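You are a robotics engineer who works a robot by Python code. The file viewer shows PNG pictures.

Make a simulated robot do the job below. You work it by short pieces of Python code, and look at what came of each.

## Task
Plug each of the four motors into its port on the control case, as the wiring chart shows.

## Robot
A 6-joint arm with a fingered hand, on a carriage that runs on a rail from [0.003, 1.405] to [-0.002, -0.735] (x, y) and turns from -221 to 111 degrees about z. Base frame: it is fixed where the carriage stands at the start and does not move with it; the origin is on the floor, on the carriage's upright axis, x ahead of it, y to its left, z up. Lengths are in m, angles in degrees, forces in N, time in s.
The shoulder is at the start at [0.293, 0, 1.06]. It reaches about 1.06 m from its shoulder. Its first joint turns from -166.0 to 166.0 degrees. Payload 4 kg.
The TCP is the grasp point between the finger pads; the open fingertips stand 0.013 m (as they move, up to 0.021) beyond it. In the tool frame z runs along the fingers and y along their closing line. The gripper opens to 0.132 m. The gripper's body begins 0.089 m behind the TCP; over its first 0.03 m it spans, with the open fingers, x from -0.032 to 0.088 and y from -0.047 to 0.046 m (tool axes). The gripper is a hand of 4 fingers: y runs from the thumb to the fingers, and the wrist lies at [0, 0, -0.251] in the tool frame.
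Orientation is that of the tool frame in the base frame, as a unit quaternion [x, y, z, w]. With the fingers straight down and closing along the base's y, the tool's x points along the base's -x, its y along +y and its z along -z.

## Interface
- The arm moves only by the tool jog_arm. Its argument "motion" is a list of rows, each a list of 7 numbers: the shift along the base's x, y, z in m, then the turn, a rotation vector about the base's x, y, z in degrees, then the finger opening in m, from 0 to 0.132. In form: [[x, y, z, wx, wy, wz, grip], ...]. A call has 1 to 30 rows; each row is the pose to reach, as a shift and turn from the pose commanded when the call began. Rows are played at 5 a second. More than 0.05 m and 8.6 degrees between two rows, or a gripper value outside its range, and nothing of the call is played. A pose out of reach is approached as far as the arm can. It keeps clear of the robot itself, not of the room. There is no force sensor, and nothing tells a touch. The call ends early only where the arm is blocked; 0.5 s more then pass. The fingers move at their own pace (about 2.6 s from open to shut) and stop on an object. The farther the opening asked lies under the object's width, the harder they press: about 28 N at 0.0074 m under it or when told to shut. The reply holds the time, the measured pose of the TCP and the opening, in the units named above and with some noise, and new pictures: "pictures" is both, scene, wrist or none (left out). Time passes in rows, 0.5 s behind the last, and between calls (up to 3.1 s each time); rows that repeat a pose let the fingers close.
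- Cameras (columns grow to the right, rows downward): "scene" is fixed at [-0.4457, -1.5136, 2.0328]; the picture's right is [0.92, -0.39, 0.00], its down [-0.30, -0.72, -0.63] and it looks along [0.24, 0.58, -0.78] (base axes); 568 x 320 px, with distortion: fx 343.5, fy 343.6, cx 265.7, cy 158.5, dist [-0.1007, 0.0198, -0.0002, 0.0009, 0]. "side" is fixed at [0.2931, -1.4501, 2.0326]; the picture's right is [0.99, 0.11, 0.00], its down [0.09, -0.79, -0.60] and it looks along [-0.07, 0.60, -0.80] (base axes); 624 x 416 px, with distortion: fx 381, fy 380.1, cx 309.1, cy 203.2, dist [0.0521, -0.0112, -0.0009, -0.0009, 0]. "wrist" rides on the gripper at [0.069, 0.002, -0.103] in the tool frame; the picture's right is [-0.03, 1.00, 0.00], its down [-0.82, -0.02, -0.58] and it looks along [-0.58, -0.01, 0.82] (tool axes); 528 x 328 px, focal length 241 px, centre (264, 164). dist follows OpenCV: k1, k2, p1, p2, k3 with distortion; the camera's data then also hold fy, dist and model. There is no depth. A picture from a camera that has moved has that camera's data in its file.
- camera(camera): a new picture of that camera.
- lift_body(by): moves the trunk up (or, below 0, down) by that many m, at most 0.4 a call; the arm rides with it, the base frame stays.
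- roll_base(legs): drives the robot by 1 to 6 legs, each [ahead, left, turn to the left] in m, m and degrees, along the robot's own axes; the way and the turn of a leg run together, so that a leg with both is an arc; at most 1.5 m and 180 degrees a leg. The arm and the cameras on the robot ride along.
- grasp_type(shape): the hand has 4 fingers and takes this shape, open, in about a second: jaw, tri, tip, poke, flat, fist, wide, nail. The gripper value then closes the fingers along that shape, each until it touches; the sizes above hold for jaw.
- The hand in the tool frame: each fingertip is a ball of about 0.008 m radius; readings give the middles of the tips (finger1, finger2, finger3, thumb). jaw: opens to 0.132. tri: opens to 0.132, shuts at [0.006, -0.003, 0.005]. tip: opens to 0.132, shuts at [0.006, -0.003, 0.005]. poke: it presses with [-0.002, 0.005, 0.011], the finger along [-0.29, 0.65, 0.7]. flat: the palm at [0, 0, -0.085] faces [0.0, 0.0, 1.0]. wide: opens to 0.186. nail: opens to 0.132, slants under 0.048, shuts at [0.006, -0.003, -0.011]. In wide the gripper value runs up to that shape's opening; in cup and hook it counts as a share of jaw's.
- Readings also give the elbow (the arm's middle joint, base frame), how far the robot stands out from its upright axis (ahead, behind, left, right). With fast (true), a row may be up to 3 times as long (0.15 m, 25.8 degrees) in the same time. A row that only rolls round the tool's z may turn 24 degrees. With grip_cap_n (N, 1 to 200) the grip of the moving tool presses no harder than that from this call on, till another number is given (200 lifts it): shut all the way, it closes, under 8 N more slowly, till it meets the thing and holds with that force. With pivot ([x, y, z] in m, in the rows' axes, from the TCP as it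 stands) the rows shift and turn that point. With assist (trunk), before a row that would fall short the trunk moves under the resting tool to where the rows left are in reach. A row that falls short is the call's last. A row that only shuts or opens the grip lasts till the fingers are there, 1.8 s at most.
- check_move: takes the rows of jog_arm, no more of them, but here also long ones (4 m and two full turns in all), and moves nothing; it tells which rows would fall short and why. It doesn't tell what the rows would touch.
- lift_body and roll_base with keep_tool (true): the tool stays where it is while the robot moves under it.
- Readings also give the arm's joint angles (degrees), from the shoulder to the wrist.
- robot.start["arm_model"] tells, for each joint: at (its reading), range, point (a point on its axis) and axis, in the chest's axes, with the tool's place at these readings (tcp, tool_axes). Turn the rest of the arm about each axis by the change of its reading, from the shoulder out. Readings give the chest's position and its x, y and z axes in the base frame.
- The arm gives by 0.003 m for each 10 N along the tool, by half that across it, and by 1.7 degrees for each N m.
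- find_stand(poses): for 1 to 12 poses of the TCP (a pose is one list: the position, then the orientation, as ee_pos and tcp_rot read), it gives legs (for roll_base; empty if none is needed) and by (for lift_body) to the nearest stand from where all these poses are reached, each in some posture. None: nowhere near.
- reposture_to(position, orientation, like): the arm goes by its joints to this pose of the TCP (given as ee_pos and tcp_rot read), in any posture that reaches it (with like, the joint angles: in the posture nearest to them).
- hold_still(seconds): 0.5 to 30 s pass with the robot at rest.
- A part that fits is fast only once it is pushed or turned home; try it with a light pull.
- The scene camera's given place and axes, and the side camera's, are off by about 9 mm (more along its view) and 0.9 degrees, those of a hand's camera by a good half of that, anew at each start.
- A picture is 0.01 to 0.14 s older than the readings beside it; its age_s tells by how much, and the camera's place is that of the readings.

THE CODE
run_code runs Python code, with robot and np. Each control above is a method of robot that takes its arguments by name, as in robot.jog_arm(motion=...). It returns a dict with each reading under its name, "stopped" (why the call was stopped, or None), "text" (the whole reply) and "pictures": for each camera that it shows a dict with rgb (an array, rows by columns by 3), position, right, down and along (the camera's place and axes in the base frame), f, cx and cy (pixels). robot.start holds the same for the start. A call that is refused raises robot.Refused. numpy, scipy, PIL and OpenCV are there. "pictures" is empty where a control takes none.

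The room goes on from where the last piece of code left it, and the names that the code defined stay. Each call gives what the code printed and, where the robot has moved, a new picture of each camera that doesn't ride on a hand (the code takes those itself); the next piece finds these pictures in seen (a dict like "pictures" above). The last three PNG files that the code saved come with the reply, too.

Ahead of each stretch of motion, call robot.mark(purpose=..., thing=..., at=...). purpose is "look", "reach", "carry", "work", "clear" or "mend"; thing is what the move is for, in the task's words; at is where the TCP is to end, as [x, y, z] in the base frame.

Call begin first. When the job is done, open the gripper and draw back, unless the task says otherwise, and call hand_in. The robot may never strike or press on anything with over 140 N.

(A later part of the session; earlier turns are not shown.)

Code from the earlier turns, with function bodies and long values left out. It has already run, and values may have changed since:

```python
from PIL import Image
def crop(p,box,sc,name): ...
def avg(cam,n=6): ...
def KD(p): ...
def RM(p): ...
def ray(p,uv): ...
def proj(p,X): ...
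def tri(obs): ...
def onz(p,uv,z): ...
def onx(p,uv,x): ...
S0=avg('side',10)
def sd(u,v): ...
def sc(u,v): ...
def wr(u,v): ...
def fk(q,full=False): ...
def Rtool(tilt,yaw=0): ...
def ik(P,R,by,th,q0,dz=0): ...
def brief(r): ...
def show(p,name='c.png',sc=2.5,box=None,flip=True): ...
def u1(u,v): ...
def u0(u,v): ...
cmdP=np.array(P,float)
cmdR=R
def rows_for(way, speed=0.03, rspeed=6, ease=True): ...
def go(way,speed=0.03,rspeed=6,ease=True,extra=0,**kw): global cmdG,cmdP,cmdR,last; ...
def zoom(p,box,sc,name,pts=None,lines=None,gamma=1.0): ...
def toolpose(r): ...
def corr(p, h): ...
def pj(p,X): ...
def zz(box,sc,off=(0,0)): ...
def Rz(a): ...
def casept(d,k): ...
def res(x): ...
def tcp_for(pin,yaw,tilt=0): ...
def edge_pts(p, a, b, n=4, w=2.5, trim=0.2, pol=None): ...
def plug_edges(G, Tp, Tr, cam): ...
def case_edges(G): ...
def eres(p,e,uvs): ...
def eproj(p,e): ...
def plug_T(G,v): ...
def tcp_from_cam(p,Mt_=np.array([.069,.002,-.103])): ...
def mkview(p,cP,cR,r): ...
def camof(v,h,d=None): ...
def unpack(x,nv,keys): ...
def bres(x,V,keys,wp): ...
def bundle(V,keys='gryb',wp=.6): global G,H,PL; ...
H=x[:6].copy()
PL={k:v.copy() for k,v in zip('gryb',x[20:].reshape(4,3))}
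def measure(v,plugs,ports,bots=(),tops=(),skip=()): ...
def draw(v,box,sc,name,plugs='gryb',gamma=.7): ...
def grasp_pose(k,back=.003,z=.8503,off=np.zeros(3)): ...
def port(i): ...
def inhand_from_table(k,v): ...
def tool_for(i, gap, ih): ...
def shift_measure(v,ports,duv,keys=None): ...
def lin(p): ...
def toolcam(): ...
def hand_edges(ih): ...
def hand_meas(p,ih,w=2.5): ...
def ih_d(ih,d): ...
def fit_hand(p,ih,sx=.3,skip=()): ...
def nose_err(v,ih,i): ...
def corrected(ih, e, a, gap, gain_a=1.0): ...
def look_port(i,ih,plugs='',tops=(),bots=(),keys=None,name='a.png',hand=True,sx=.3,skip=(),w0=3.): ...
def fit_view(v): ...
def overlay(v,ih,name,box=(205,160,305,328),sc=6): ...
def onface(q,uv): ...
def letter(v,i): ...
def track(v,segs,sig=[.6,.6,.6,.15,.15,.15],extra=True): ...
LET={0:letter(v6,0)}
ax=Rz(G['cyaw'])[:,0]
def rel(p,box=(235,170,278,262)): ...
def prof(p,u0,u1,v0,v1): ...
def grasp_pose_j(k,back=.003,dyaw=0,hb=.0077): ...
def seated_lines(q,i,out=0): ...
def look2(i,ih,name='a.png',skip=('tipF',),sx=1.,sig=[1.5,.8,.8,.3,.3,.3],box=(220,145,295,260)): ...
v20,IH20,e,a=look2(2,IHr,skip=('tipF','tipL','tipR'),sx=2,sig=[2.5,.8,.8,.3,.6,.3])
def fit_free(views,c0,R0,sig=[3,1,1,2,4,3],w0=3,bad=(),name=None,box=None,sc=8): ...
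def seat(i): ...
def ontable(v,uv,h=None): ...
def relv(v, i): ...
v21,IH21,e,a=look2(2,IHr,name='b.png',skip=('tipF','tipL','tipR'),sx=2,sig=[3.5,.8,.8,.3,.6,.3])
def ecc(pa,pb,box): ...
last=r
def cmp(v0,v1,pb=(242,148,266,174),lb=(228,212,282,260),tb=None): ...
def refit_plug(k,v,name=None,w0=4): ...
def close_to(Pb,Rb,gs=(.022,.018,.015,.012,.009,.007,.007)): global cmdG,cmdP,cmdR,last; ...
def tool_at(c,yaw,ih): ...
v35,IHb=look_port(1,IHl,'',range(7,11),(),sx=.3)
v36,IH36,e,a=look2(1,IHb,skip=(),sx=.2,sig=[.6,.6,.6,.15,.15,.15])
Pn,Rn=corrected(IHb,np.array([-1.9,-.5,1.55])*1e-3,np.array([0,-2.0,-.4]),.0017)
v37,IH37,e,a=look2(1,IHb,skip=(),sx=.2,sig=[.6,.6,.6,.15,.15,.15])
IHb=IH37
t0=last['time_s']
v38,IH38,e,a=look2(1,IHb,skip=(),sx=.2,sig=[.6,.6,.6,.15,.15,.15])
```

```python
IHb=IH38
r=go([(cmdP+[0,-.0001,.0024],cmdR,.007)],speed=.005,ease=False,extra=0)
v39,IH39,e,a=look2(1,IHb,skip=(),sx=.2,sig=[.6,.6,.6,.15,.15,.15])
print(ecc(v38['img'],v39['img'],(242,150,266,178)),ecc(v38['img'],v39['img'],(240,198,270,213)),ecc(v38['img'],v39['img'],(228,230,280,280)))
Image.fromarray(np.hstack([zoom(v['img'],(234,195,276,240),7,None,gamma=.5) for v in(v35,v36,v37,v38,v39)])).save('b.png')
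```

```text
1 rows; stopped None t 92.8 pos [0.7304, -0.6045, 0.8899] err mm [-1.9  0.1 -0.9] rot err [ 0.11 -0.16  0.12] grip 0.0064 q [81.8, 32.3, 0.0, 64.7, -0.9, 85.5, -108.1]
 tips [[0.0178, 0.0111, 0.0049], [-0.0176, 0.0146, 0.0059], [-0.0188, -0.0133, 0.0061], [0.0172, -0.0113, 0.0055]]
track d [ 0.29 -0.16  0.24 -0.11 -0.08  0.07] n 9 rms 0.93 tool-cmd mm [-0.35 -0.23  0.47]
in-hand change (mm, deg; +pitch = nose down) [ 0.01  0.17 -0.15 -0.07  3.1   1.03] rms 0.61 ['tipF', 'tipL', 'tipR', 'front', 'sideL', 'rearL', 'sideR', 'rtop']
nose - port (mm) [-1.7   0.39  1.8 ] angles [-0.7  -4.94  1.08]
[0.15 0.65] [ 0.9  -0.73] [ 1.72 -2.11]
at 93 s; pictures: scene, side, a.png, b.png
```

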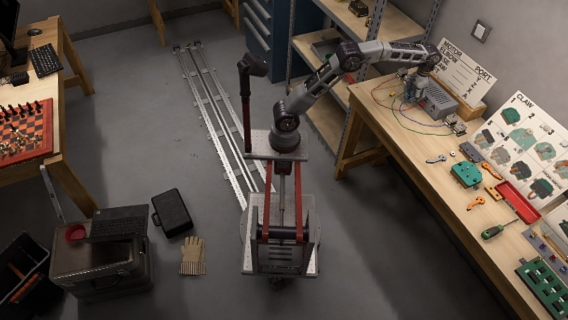

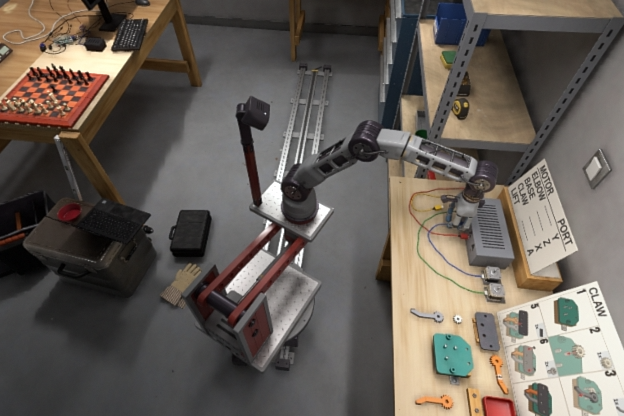

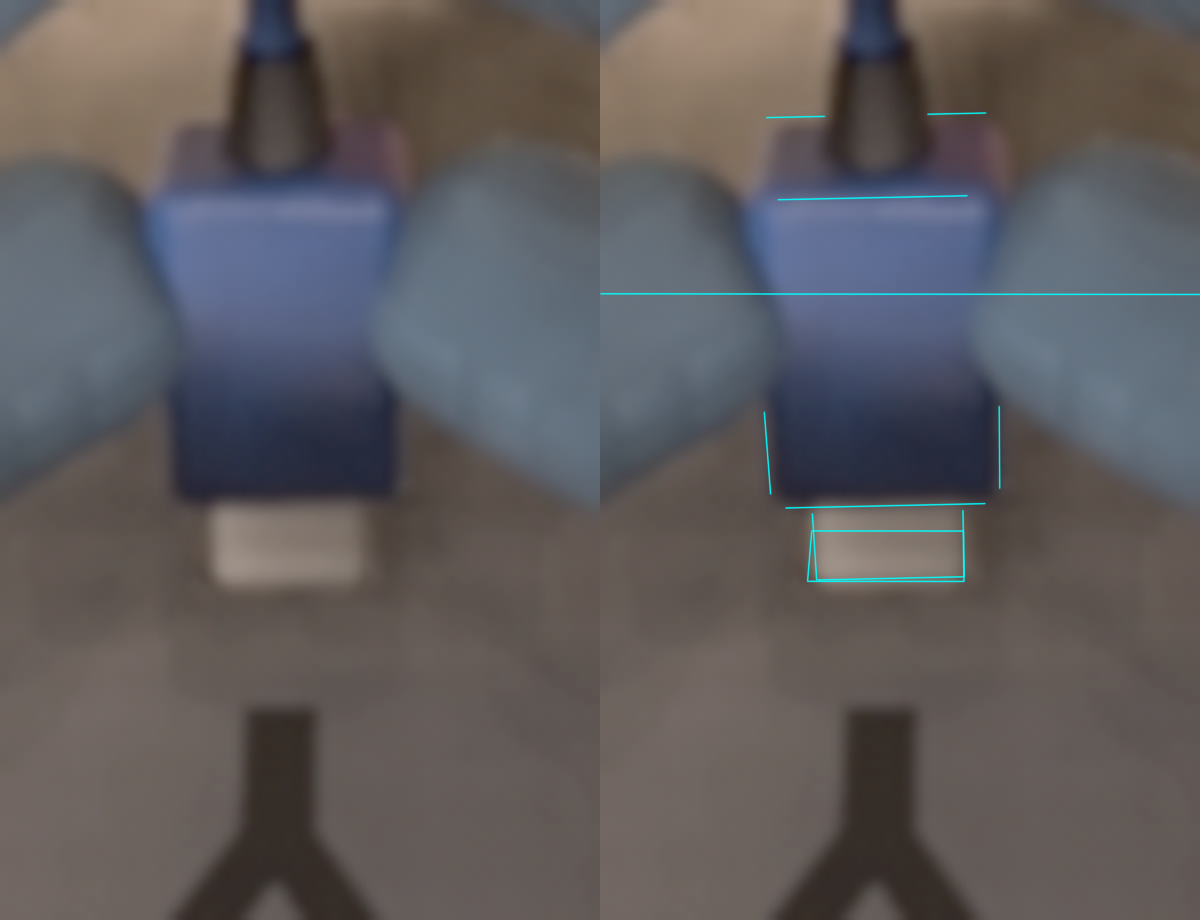

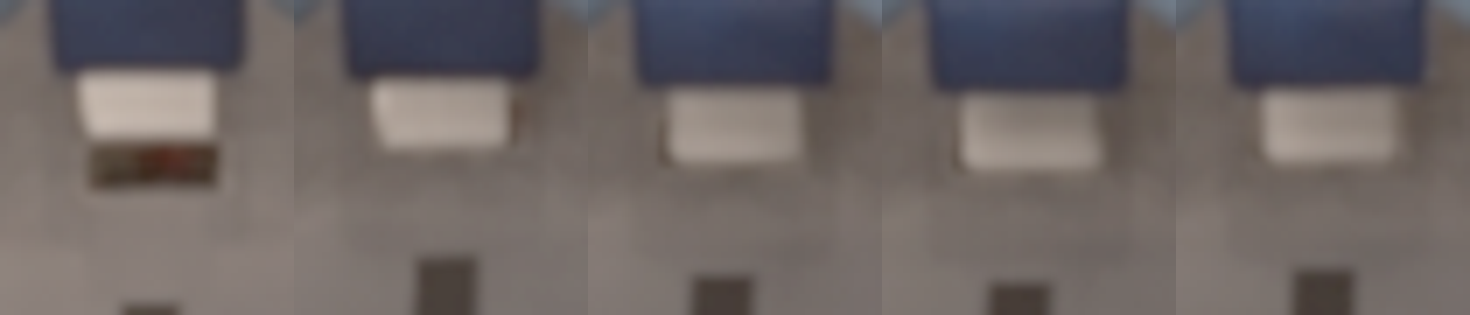

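```python
IHb=IH39
r=go([(cmdP+[.0013,0,.0001],cmdR,.007),(cmdP+[.003,0,.0008],cmdR,.007)],speed=.001,ease=False,extra=0)
v40,IH40,e,a=look2(1,IHb,skip=('tipF',),sx=.6,sig=[1.5,.6,.6,.15,.3,.15])
print(ecc(v39['img'],v40['img'],(242,150,266,178)),ecc(v39['img'],v40['img'],(228,230,280,280)))
```

```text
4 rows; stopped None t 94.0 pos [0.7325, -0.6048, 0.8915] err mm [-2.8 -0.2 -0.1] rot err [-0.02  0.07 -0.22] grip 0.0063 q [81.7, 32.7, 0.0, 63.9, -1.0, 86.1, -107.9]
 tips [[0.0178, 0.0111, 0.0049], [-0.0186, 0.013, 0.0063], [-0.0188, -0.0133, 0.0061], [0.0172, -0.0113, 0.0055]]
track d [ 0.79 -0.24 -0.01 -0.18  0.08  0.1 ] n 9 rms 0.74 tool-cmd mm [-0.68  0.06  0.16]
in-hand change (mm, deg; +pitch = nose down) [-0.16  0.03 -0.33 -0.18  2.65 -1.9 ] rms 0.67 ['tipL', 'tipR', 'front', 'sideL', 'rearL', 'rtop']
nose - port (mm) [ 0.86 -0.13  0.78] angles [-0.93 -2.05 -0.97]
[ 0.07 -0.42] [-0.53 -4.23]
at 94 s; pictures: scene, side, a.png
```

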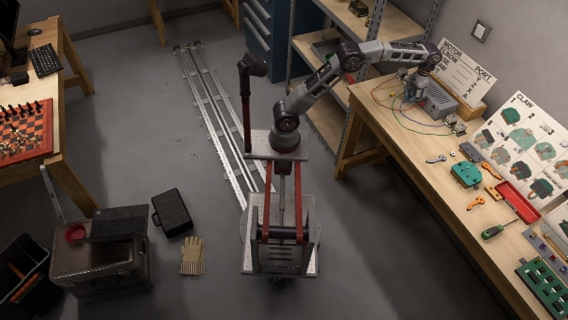

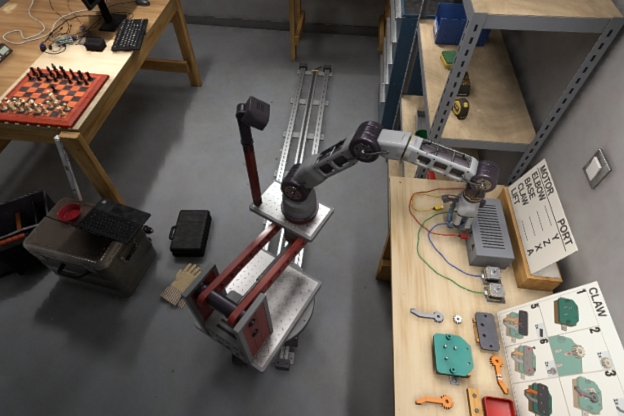

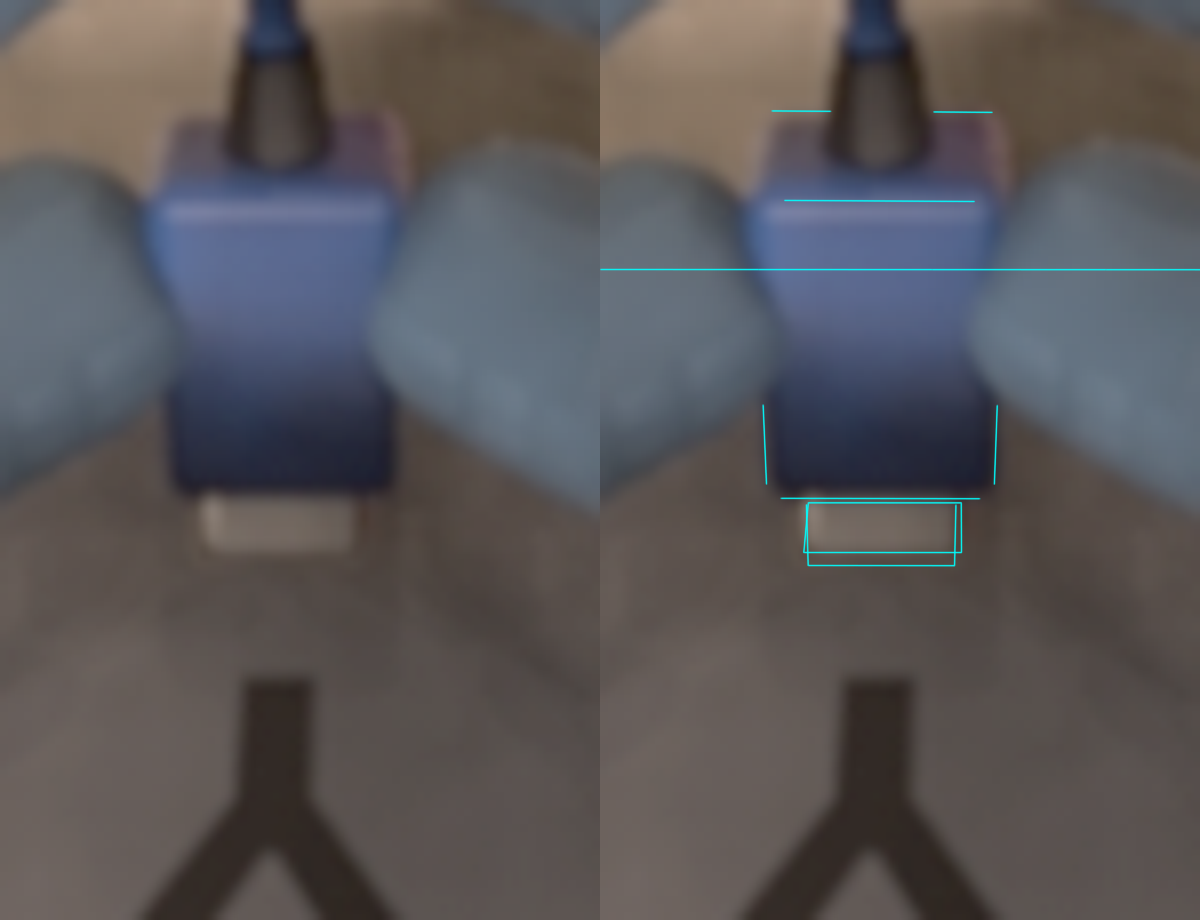

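```python
IHb=IH40
r=go([(cmdP+ax*.003+[0,0,.0003],cmdR,.007),(cmdP+ax*.0112+[0,0,.0003],cmdR,.007)],speed=.002,extra=1)
v41,IH41,e,a=look2(1,IHb,skip=('tipF','tipL','tipR'),sx=2,sig=[4,.8,.8,.3,.6,.3]);show(v41['img'],flip=False)
HL=170
print(relv(v41,1))
Image.fromarray(np.hstack([zoom(v['img'],(230,145,280,235),8,None,gamma=.5) for v in(v20,v21,v41)])).save('b.png')
```

```text
9 rows; stopped None t 95.9 pos [0.7416, -0.6033, 0.8938] err mm [-4.9  1.4  1.9] rot err [-0.02  0.41 -0.22] grip 0.0064 q [81.5, 34.5, 0.0, 60.7, -1.1, 87.9, -107.7]
 tips [[0.0178, 0.0111, 0.0049], [-0.0186, 0.013, 0.0063], [-0.0181, -0.0127, 0.005], [0.0172, -0.0113, 0.0055]]
track d [-0.7  -0.75 -0.05 -0.14  0.63  0.39] n 9 rms 0.65 tool-cmd mm [-3.63 -0.48  1.52]
in-hand change (mm, deg; +pitch = nose down) [-0.78 -0.01 -0.08 -0.12  0.49  0.83] rms 0.34 ['rearL', 'rearR', 'rtop']
nose - port (mm) [ 8.23 -0.14  1.58] angles [-1.02 -0.81  0.17]
(170.63, 198.72)
at 96 s; pictures: scene, side, a.png, c.png, b.png
```

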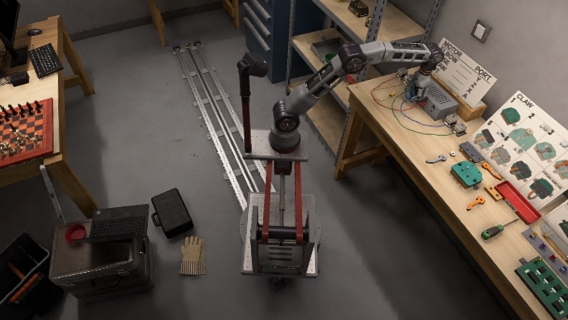

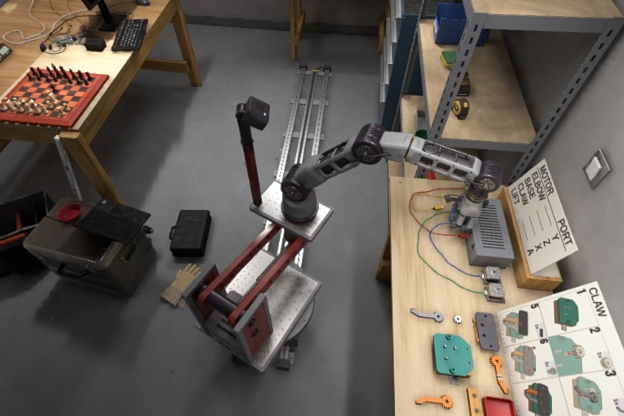

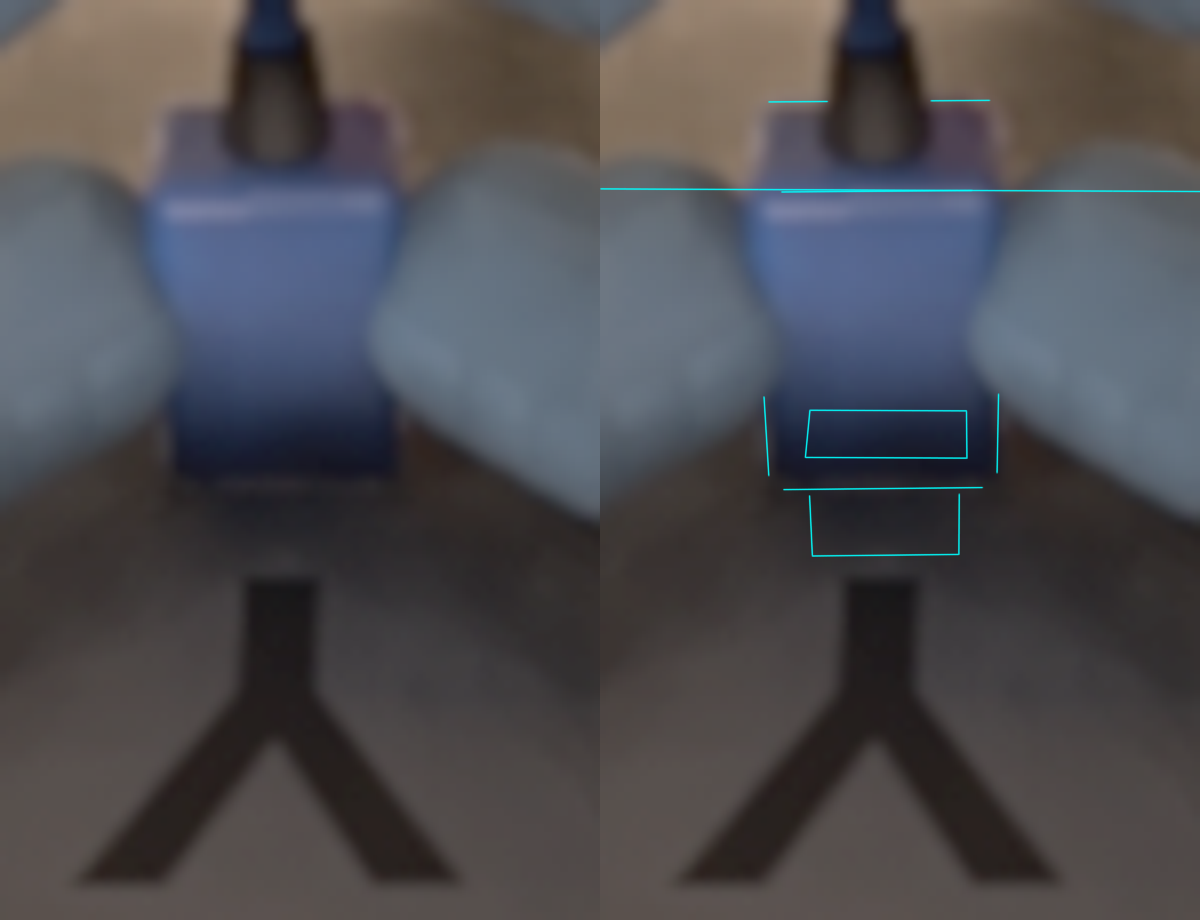

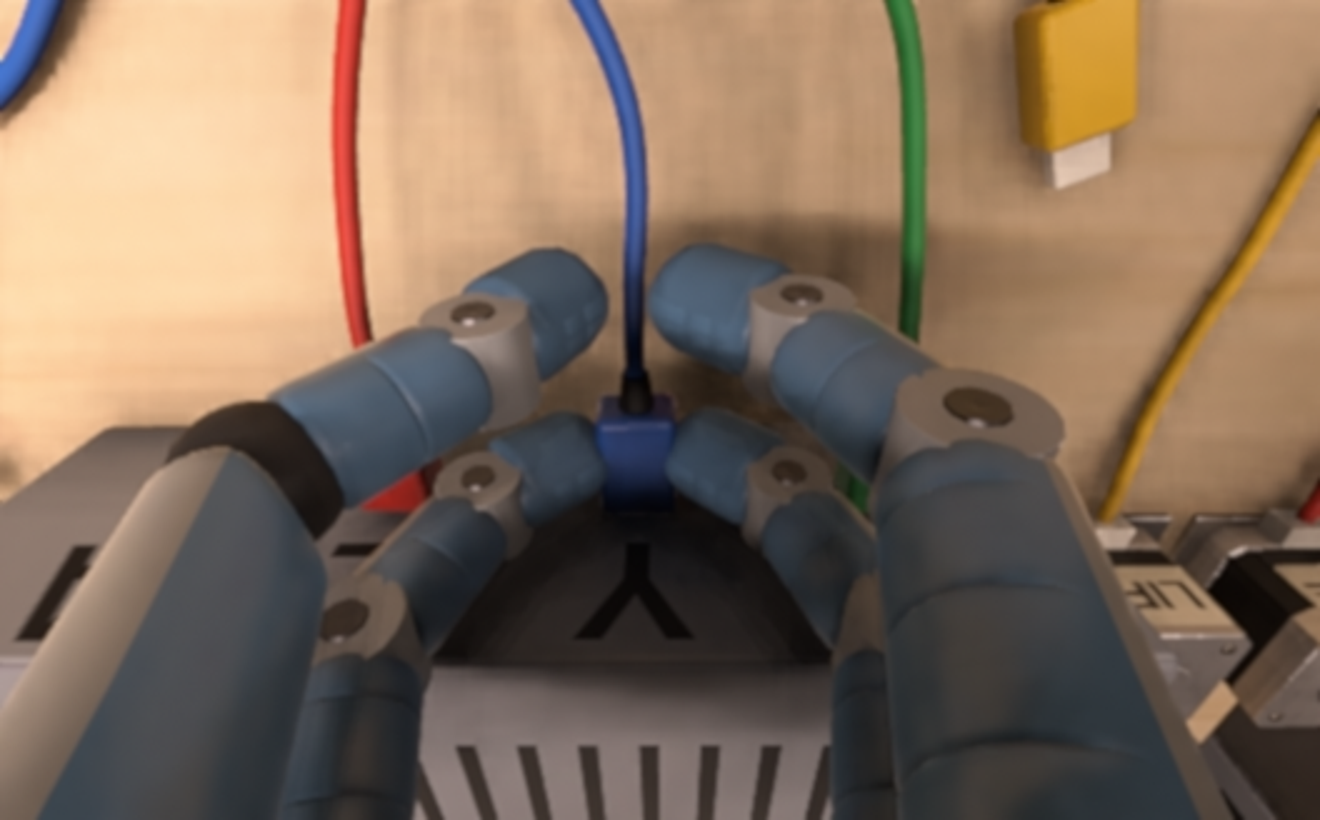

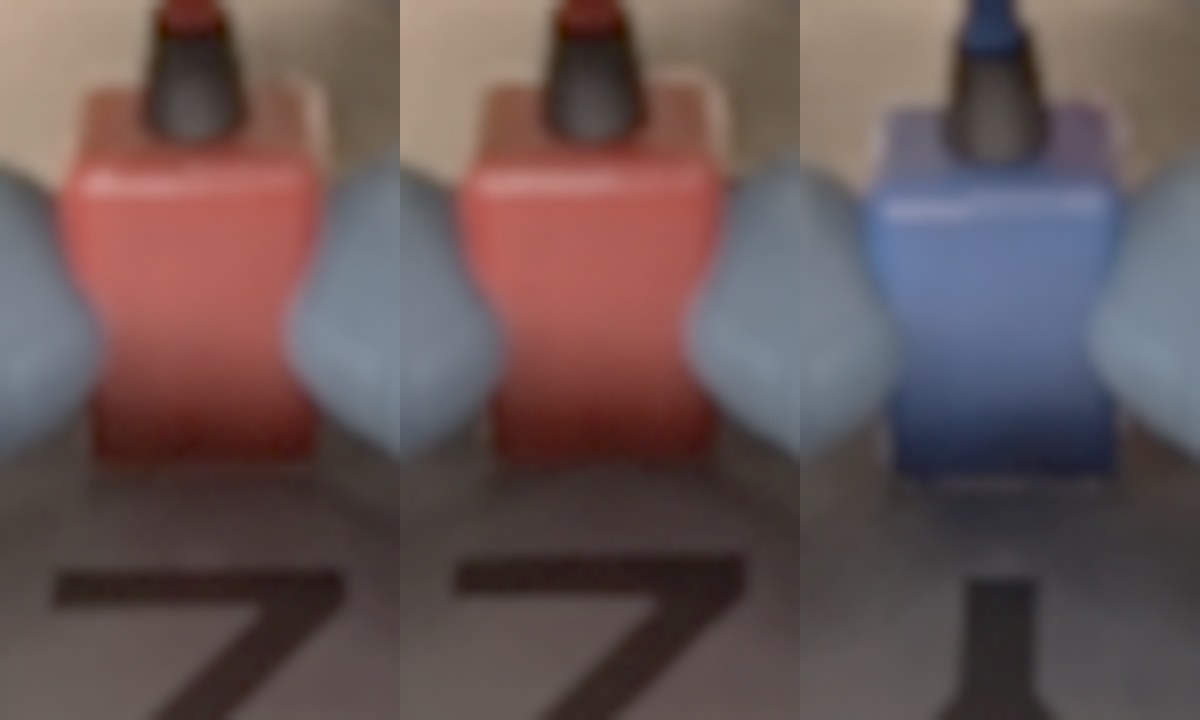

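```python
r=go([(cmdP-ax*.0058,cmdR,.007)],speed=.002,extra=1)
v42,IH42,e,a=look2(1,IH41,skip=('tipF','tipL','tipR'),sx=2,sig=[2.5,.8,.8,.3,.6,.3])
cmp(v41,v42,pb=(242,150,266,176),tb=(400,10,460,80));print(relv(v42,1))
cy_=ontable(v35,(1072/2.5,143/2.5));ty=ontable(v35,(1065/2.5,245/2.5),8.3);print(cy_,ty)
PL['y']=np.array([cy_[0]*1e3,cy_[1]*1e3,np.degrees(np.arctan2(*(ty-cy_)[1::-1]))])
refit_plug('y',v35);refit_plug('y',v38);draw(v38,(380,0,470,110),8,'b.png',plugs='y')
```

```text
5 rows; stopped None t 97.1 pos [0.7401, -0.6037, 0.8936] err mm [-0.6  1.   1.7] rot err [-0.02  0.07 -0.22] grip 0.0065 q [81.5, 33.8, 0.0, 61.7, -1.0, 87.1, -107.7]
 tips [[0.0178, 0.0111, 0.0049], [-0.0183, 0.0132, 0.0047], [-0.0181, -0.0127, 0.005], [0.0172, -0.0113, 0.0055]]
track d [ 1.42 -0.72 -0.16 -0.25 -0.19  0.17] n 9 rms 0.58 tool-cmd mm [ 1.27 -0.19  0.94]
in-hand change (mm, deg; +pitch = nose down) [ 1.01  0.    0.13 -0.05  0.12  0.36] rms 0.21 ['rearL', 'rearR', 'rtop']
nose - port (mm) [8.5  0.11 1.88] angles [-1.22 -1.73  0.27]
plug [-0.23  1.89] letter [-0.38  1.81] vents [-0.34  0.84] table [-0.32  2.2 ]
(172.3, 199.61)
[ 0.689  -0.5193  0.8626] [ 0.7106 -0.5107  0.859 ]
free fit d [ 1.57  0.19  0.01 -0.    0.   -1.43] n 27 med 0.73
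y [ 690.5605 -518.3466   20.5343] in tool [0.0359 0.0852 0.0339]
free fit d [-0.41 -0.35  0.01 -0.01 -0.    1.52] n 27 med 0.49
y [ 690.3598 -518.6329   20.0825] in tool [0.0389 0.0861 0.035 ]
at 97 s; pictures: scene, side, a.png, b.png
```

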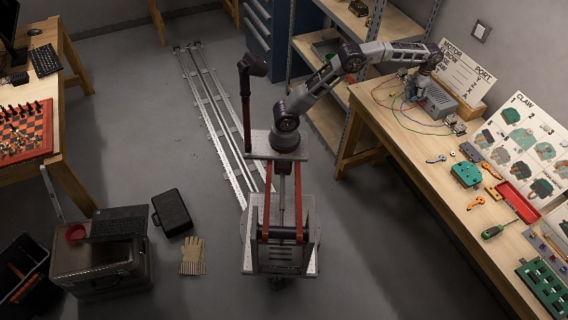

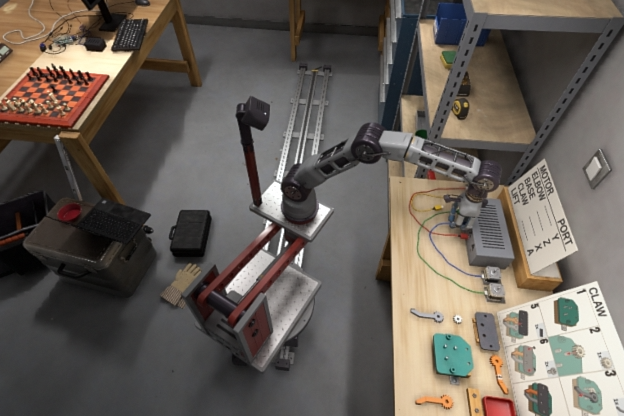

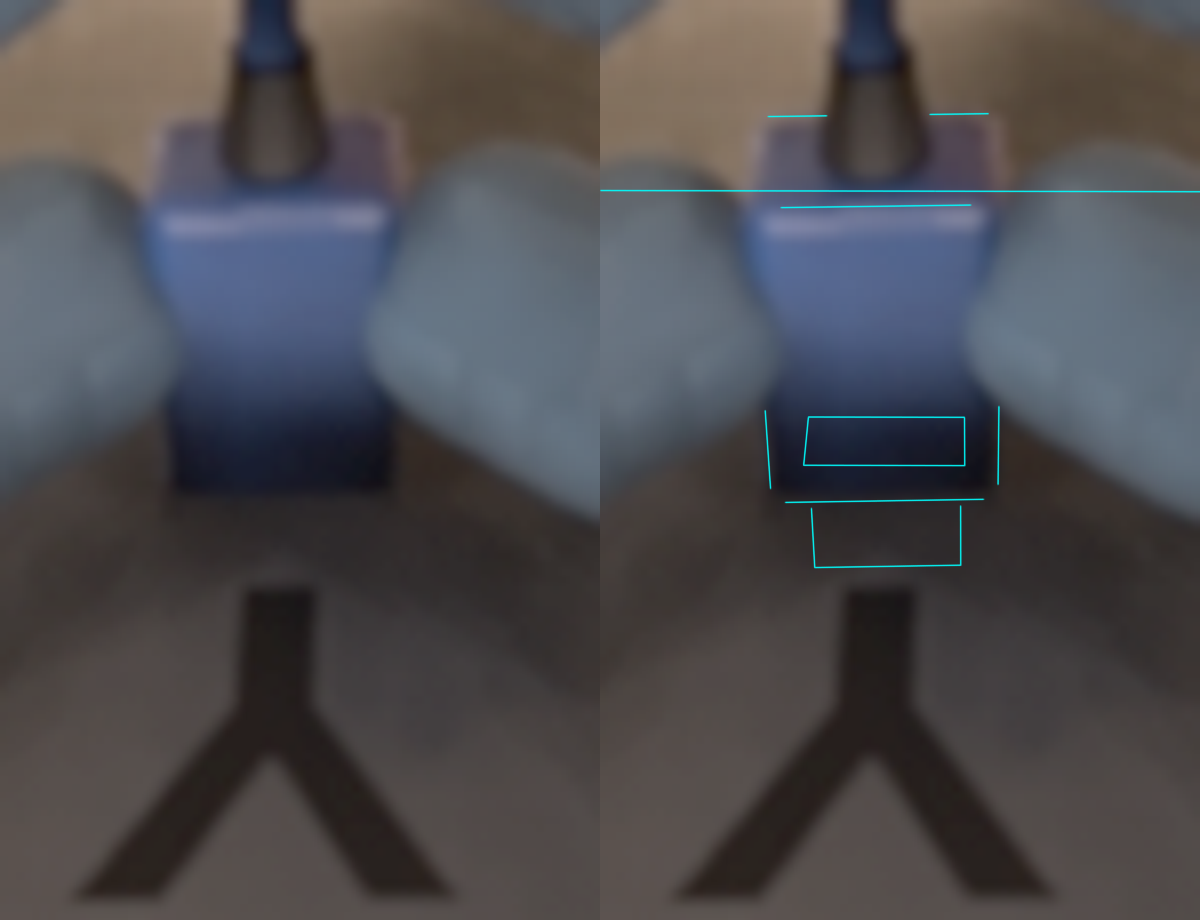

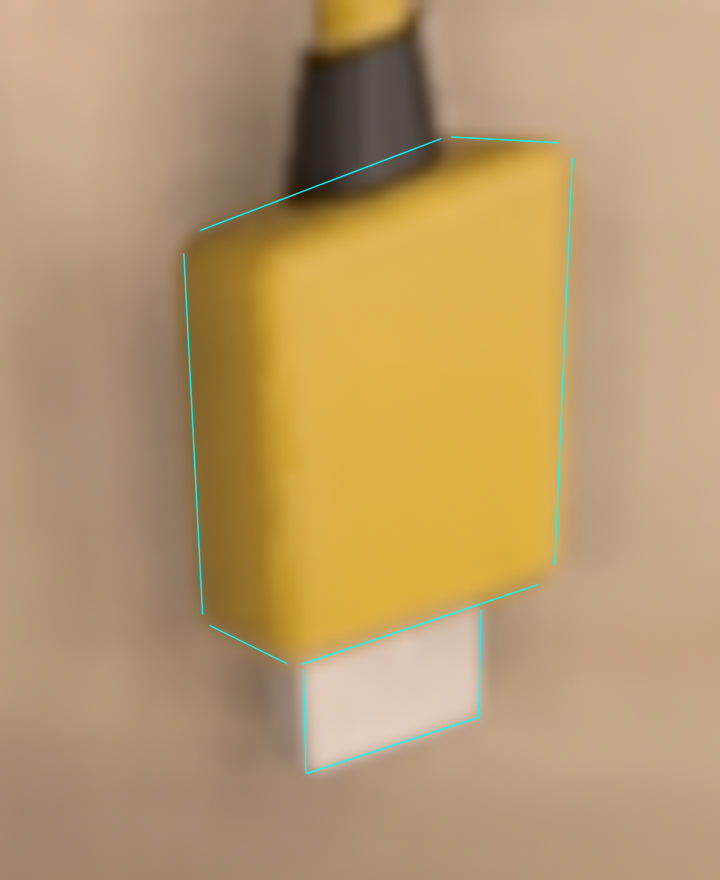

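```python
z8=zz((390,170),8);pts=[onz(S0,z8(*p),.853) for p in[(610,241),(500,232),(400,213),(310,185),(235,160),(190,165),(150,190),(133,225),(145,262),(180,285),(230,290),(290,290)]]
gp=onz(S0,z8(330,290),.858);print('lead length',sum(np.linalg.norm(a-b) for a,b in zip(pts,pts[1:])),'start',pts[0]-gp+[.6645,-.5147,.858])
robot.mark(purpose='clear',thing='plug of the ELBOW motor (blue)',at=[.732,-.602,.918])
p0=cmdP+ax*.001
r=go([(p0,cmdR,.0245),(p0+[-.003,0,.013],cmdR,.0245),(p0+[-.010,.003,.026],Rtool(-1,1),.0245)],speed=.013)
Pq,Rq=grasp_pose_j('y',.0032,0);print(Pq)
robot.mark(purpose='reach',thing='plug of the LIFT motor (yellow)',at=[float(a) for a in Pq])
r=go([([.695,-.555,.916],Rtool(0,12),.0245),([Pq[0],Pq[1],.905],Rq,.0245),([Pq[0],Pq[1],.893],Rq,.0245)],speed=.02,extra=1)
W43=avg('wrist',12);v43=mkview(W43,cmdP,cmdR,last);draw(v43,(40,0,480,328),3,'a.png',plugs='y')
```

```text
lead length 0.3507436609958978 start [ 0.8018 -0.4656  0.853 ]
5 rows; stopped None t 99.2 pos [0.7298, -0.6018, 0.9184] err mm [-1.9 -0.1  0.5] rot err [-0.22  0.26 -0.08] grip 0.0236 q [81.7, 30.9, 0.0, 62.8, -0.6, 87.2, -108.3]
 tips [[0.0179, 0.02, 0.005], [-0.0183, 0.0165, 0.0041], [-0.0176, -0.0171, 0.0042], [0.0177, -0.0203, 0.005]]
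[ 0.6704 -0.5259  0.8634]
8 rows; stopped None t 101.0 pos [0.6707, -0.5254, 0.8929] err mm [ 0.3  0.5 -0.1] rot err [-0.09 -0.13 -0.16] grip 0.024 q [76.2, 18.7, 0.0, 85.8, -0.1, 75.4, -121.8]
 tips [[0.0179, 0.02, 0.005], [-0.0182, 0.0199, 0.0048], [-0.0179, -0.0199, 0.0049], [0.0177, -0.0203, 0.005]]
at 101 s; pictures: scene, side, a.png
```

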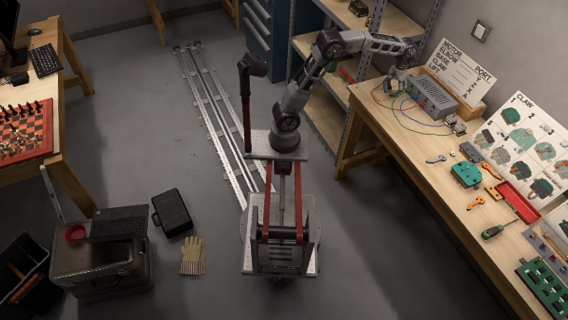

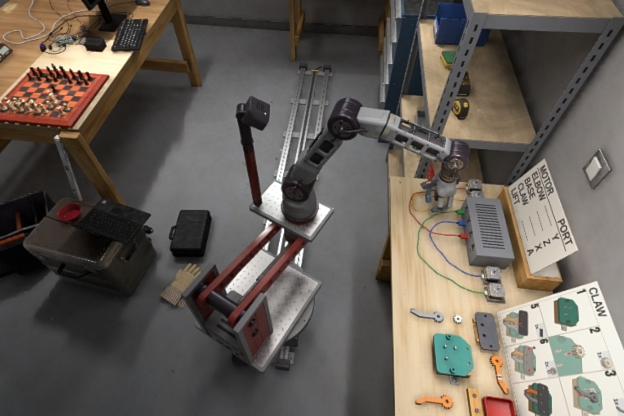

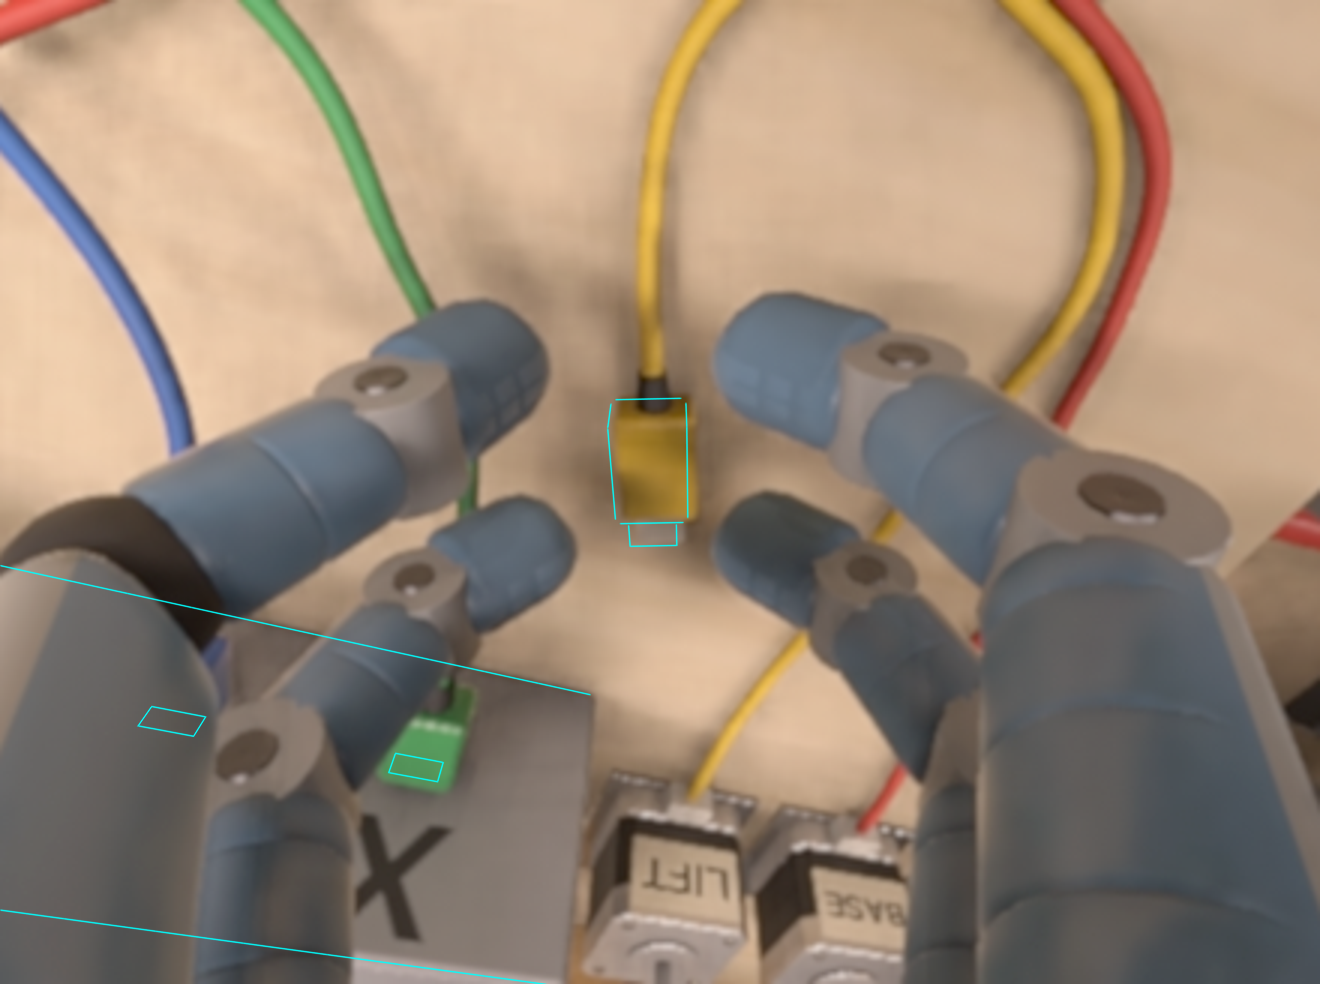

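```python
refit_plug('y',v43)
def centre(v,cond,rows,u0,u1):
    a=v['img']['rgb'].astype(float);out=[]
    for r_ in rows:
        m=cond(a[r_,u0:u1]);
        if m.sum()>=3: out.append((u0+np.nonzero(m)[0].mean(),r_))
    return out
isg=lambda c:(c[:,1]>c[:,0]*1.15)&(c[:,1]>c[:,2]*1.15)
def rays(v,uvs):
    q=camof(v,H);d=np.c_[(np.array(uvs)-[263.5,163.5])/241.3,np.ones(len(uvs))]@RM(q);return q['position'],d/np.linalg.norm(d,axis=1)[:,None]
cA=centre(v41,isg,range(2,134,1),330,400)+[];cA2=centre(v35,isg,range(2,130,1),300,400)
cB=centre(v43,isg,list(range(10,100,10))+[156,162,168],100,215)
oB,dB=rays(v43,cB);cab=[]
for d_ in dB:
    ts=np.arange(.08,.2,.0005);X=oB+ts[:,None]*d_;uv=pj(camof(v35,H),X);cc=np.array(cA2)
    ds=np.linalg.norm(uv[:,None]-cc[None],axis=2).min(1);k=np.argmin(ds)
    if ds[k]<1.5: cab.append(X[k])
cab=np.array(cab);Pq,Rq=grasp_pose_j('y',.0034,0)
print(cab);print('in the tool frame at the grasp (mm)');print(np.round(Rq.inv().apply(cab-Pq)*1e3,1))
```

```text
free fit d [-0.96  1.47 -0.    0.   -0.    1.7 ] n 28 med 0.63
y [ 689.0724 -517.5484   21.0459] in tool [-0.0201  0.0013  0.0363]
[[ 0.7019 -0.5527  0.8723]]
in the tool frame at the grasp (mm)
[[-20.7 -37.4  -8.9]]
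at 101 s; pictures: none, as the robot has not moved
```

```python
offs=camof(v43,H)['tP']-cmdP;print(offs);offs[2]=0
Pa,Ra=grasp_pose_j('y',.0028,0);Pa+=-offs+[0,0,-.0007]+Ra.apply([0,.0015,0])
r=go([(Pa+[0,0,.012],Ra,.0245),(Pa,Ra,.0245)],speed=.008,extra=0)
W44=avg('wrist',10);v44=mkview(W44,cmdP,cmdR,last);refit_plug('y',v44,w0=4);draw(v44,(40,0,480,328),3,'a.png',plugs='y')
print(camof(v44,H)['tP']-cmdP)
```

```text
[ 0.0001  0.0003 -0.    ]
5 rows; stopped None t 102.2 pos [0.6689, -0.5227, 0.8645] err mm [-0.1  1.2  1.8] rot err [-0.2  -0.15 -0.07] grip 0.0243 q [76.0, 19.1, 0.0, 89.6, -0.1, 71.2, -122.7]
 tips [[0.0179, 0.02, 0.005], [-0.0182, 0.0199, 0.0048], [-0.0179, -0.0199, 0.0049], [0.0177, -0.0203, 0.005]]
free fit d [-0.83  0.11  0.   -0.    0.   -3.58] n 26 med 0.48
y [ 688.0201 -517.8047   17.624 ] in tool [-0.0196 -0.0018  0.0071]
[0.0001 0.0008 0.0011]
at 102 s; pictures: scene, side, a.png
```

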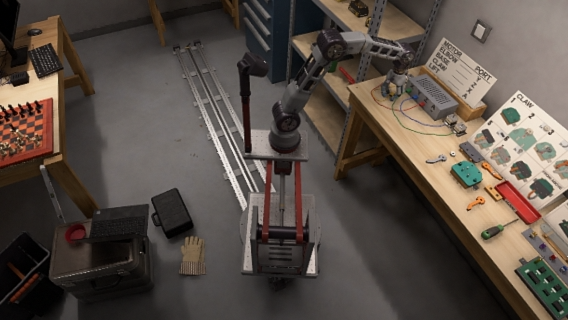

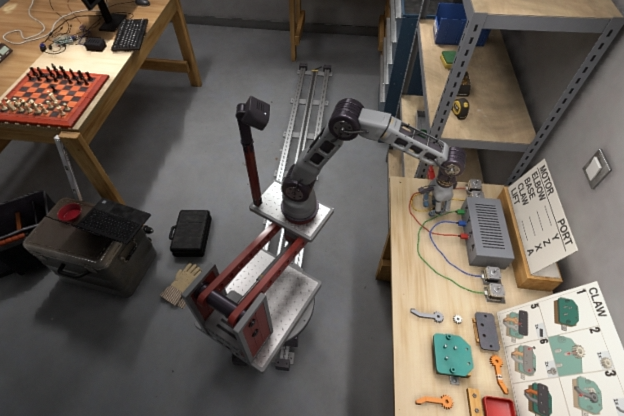

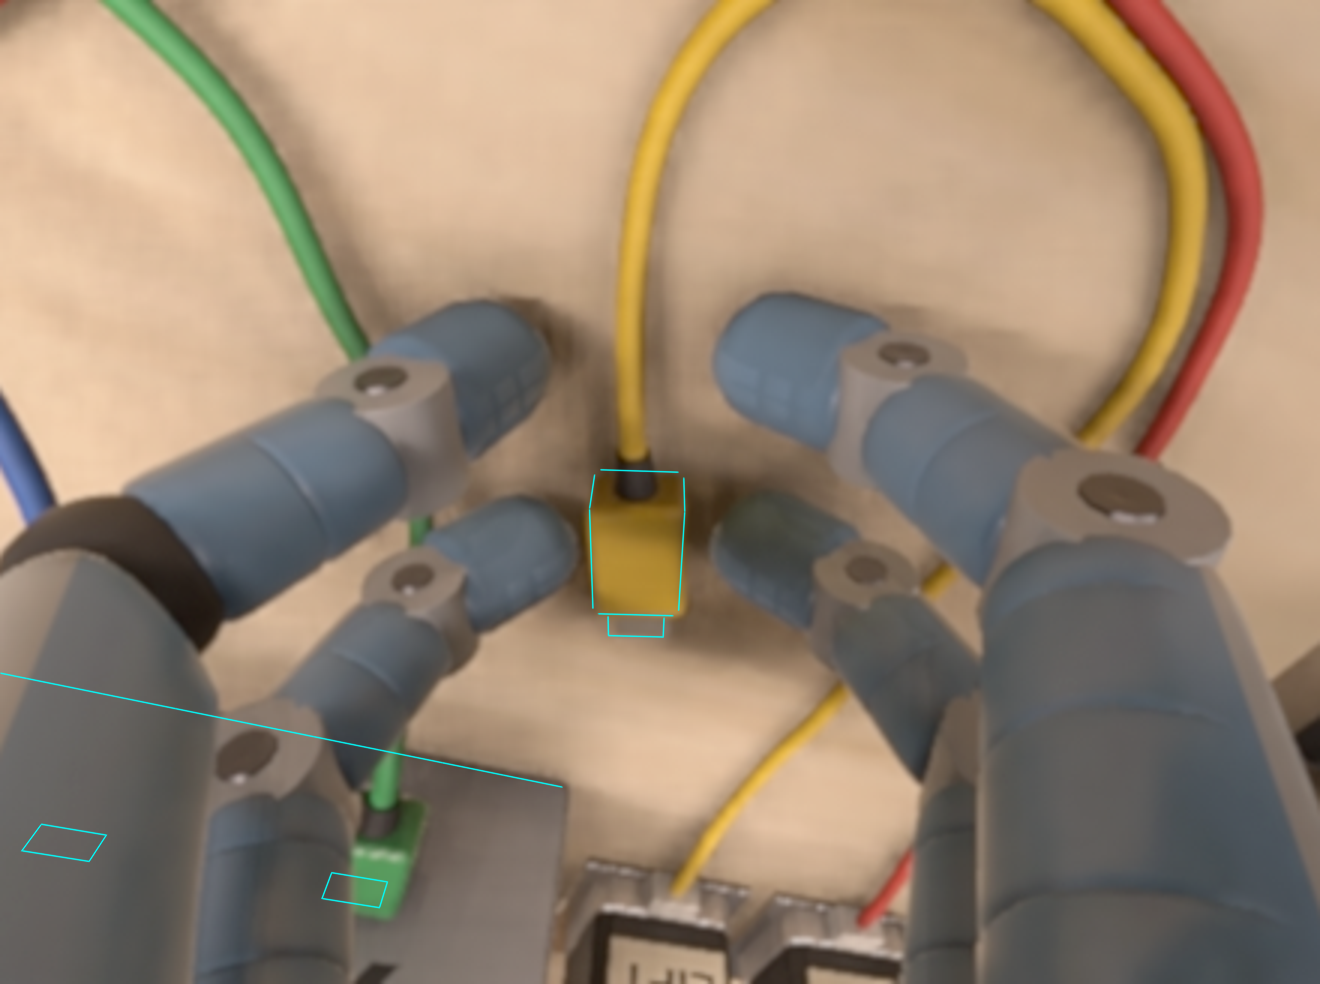

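```python
PL['y'][2]=20.3
Pb=cmdP+cmdR.apply([.0010,-.0008,.0003]);r=close_to(Pb,cmdR,gs=(.020,.017,.014,.011,.009,.007,.007))
W45=avg('wrist',10);v45=mkview(W45,cmdP,cmdR,last)
IH=inhand_from_table('y',v45);print(IH[0]);IH=fit_hand(W45,IH,sx=.8);overlay(v45,IH,'b.png',(220,140,295,230),8)
Pi,Ri=tool_for(3,.009,IH)
robot.mark(purpose='carry',thing='plug of the LIFT motor (yellow), to port A',at=[float(a) for a in Pi])
r=go([(cmdP+[0,.001,.012],cmdR,.007)],speed=.007,ease=False)
w=avg('wrist',8);IHl=fit_hand(w,IH,sx=.5);vl=mkview(w,cmdP,cmdR,last);overlay(vl,IHl,'a.png',(220,140,295,230),8);print(IHl[0]);show(w,flip=False)
```

```text
{'stopped': None, 'time_s': 104.6, 'ee_pos': [0.6677, -0.5263, 0.8632], 'tcp_rot': [-0.182, 0.983, -0.002, 0.001], 'grip_width': 0.0114, 'joint angles': [76.2, 19.1, 0.0, 89.8, -0.2, 70.9, -122.8]}
[[0.0181, 0.005, 0.0023], [-0.0179, 0.0127, 0.0031], [-0.018, -0.0138, 0.0044], [0.0185, -0.0081, 0.0028]]
[-0.0214 -0.0003  0.0068]
in-hand change (mm, deg; +pitch = nose down) [-0.05 -0.25 -0.15 -0.46  0.08  2.64] rms 2.29 ['tipF', 'tipL', 'tipR', 'front', 'sideL', 'rearL', 'sideR', 'rearR', 'rtop']
2 rows; stopped None t 105.5 pos [0.6701, -0.5246, 0.8744] err mm [ 1.7 -0.6  0. ] rot err [-0.23 -0.04 -0.07] grip 0.0095 q [76.0, 18.9, 0.0, 88.3, -0.1, 72.7, -122.7]
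 tips [[0.0178, 0.0053, 0.0025], [-0.0179, 0.0127, 0.0031], [-0.0182, -0.0141, 0.0061], [0.0185, -0.0081, 0.0028]]
in-hand change (mm, deg; +pitch = nose down) [-0.11 -0.74 -0.48 -0.13  1.44  0.85] rms 0.71 ['tipF', 'tipL', 'tipR', 'front', 'sideL', 'rearL', 'sideR', 'rearR', 'rtop']
[-0.0212 -0.0013  0.0074]
at 105 s; pictures: scene, side, b.png, a.png, c.png
```

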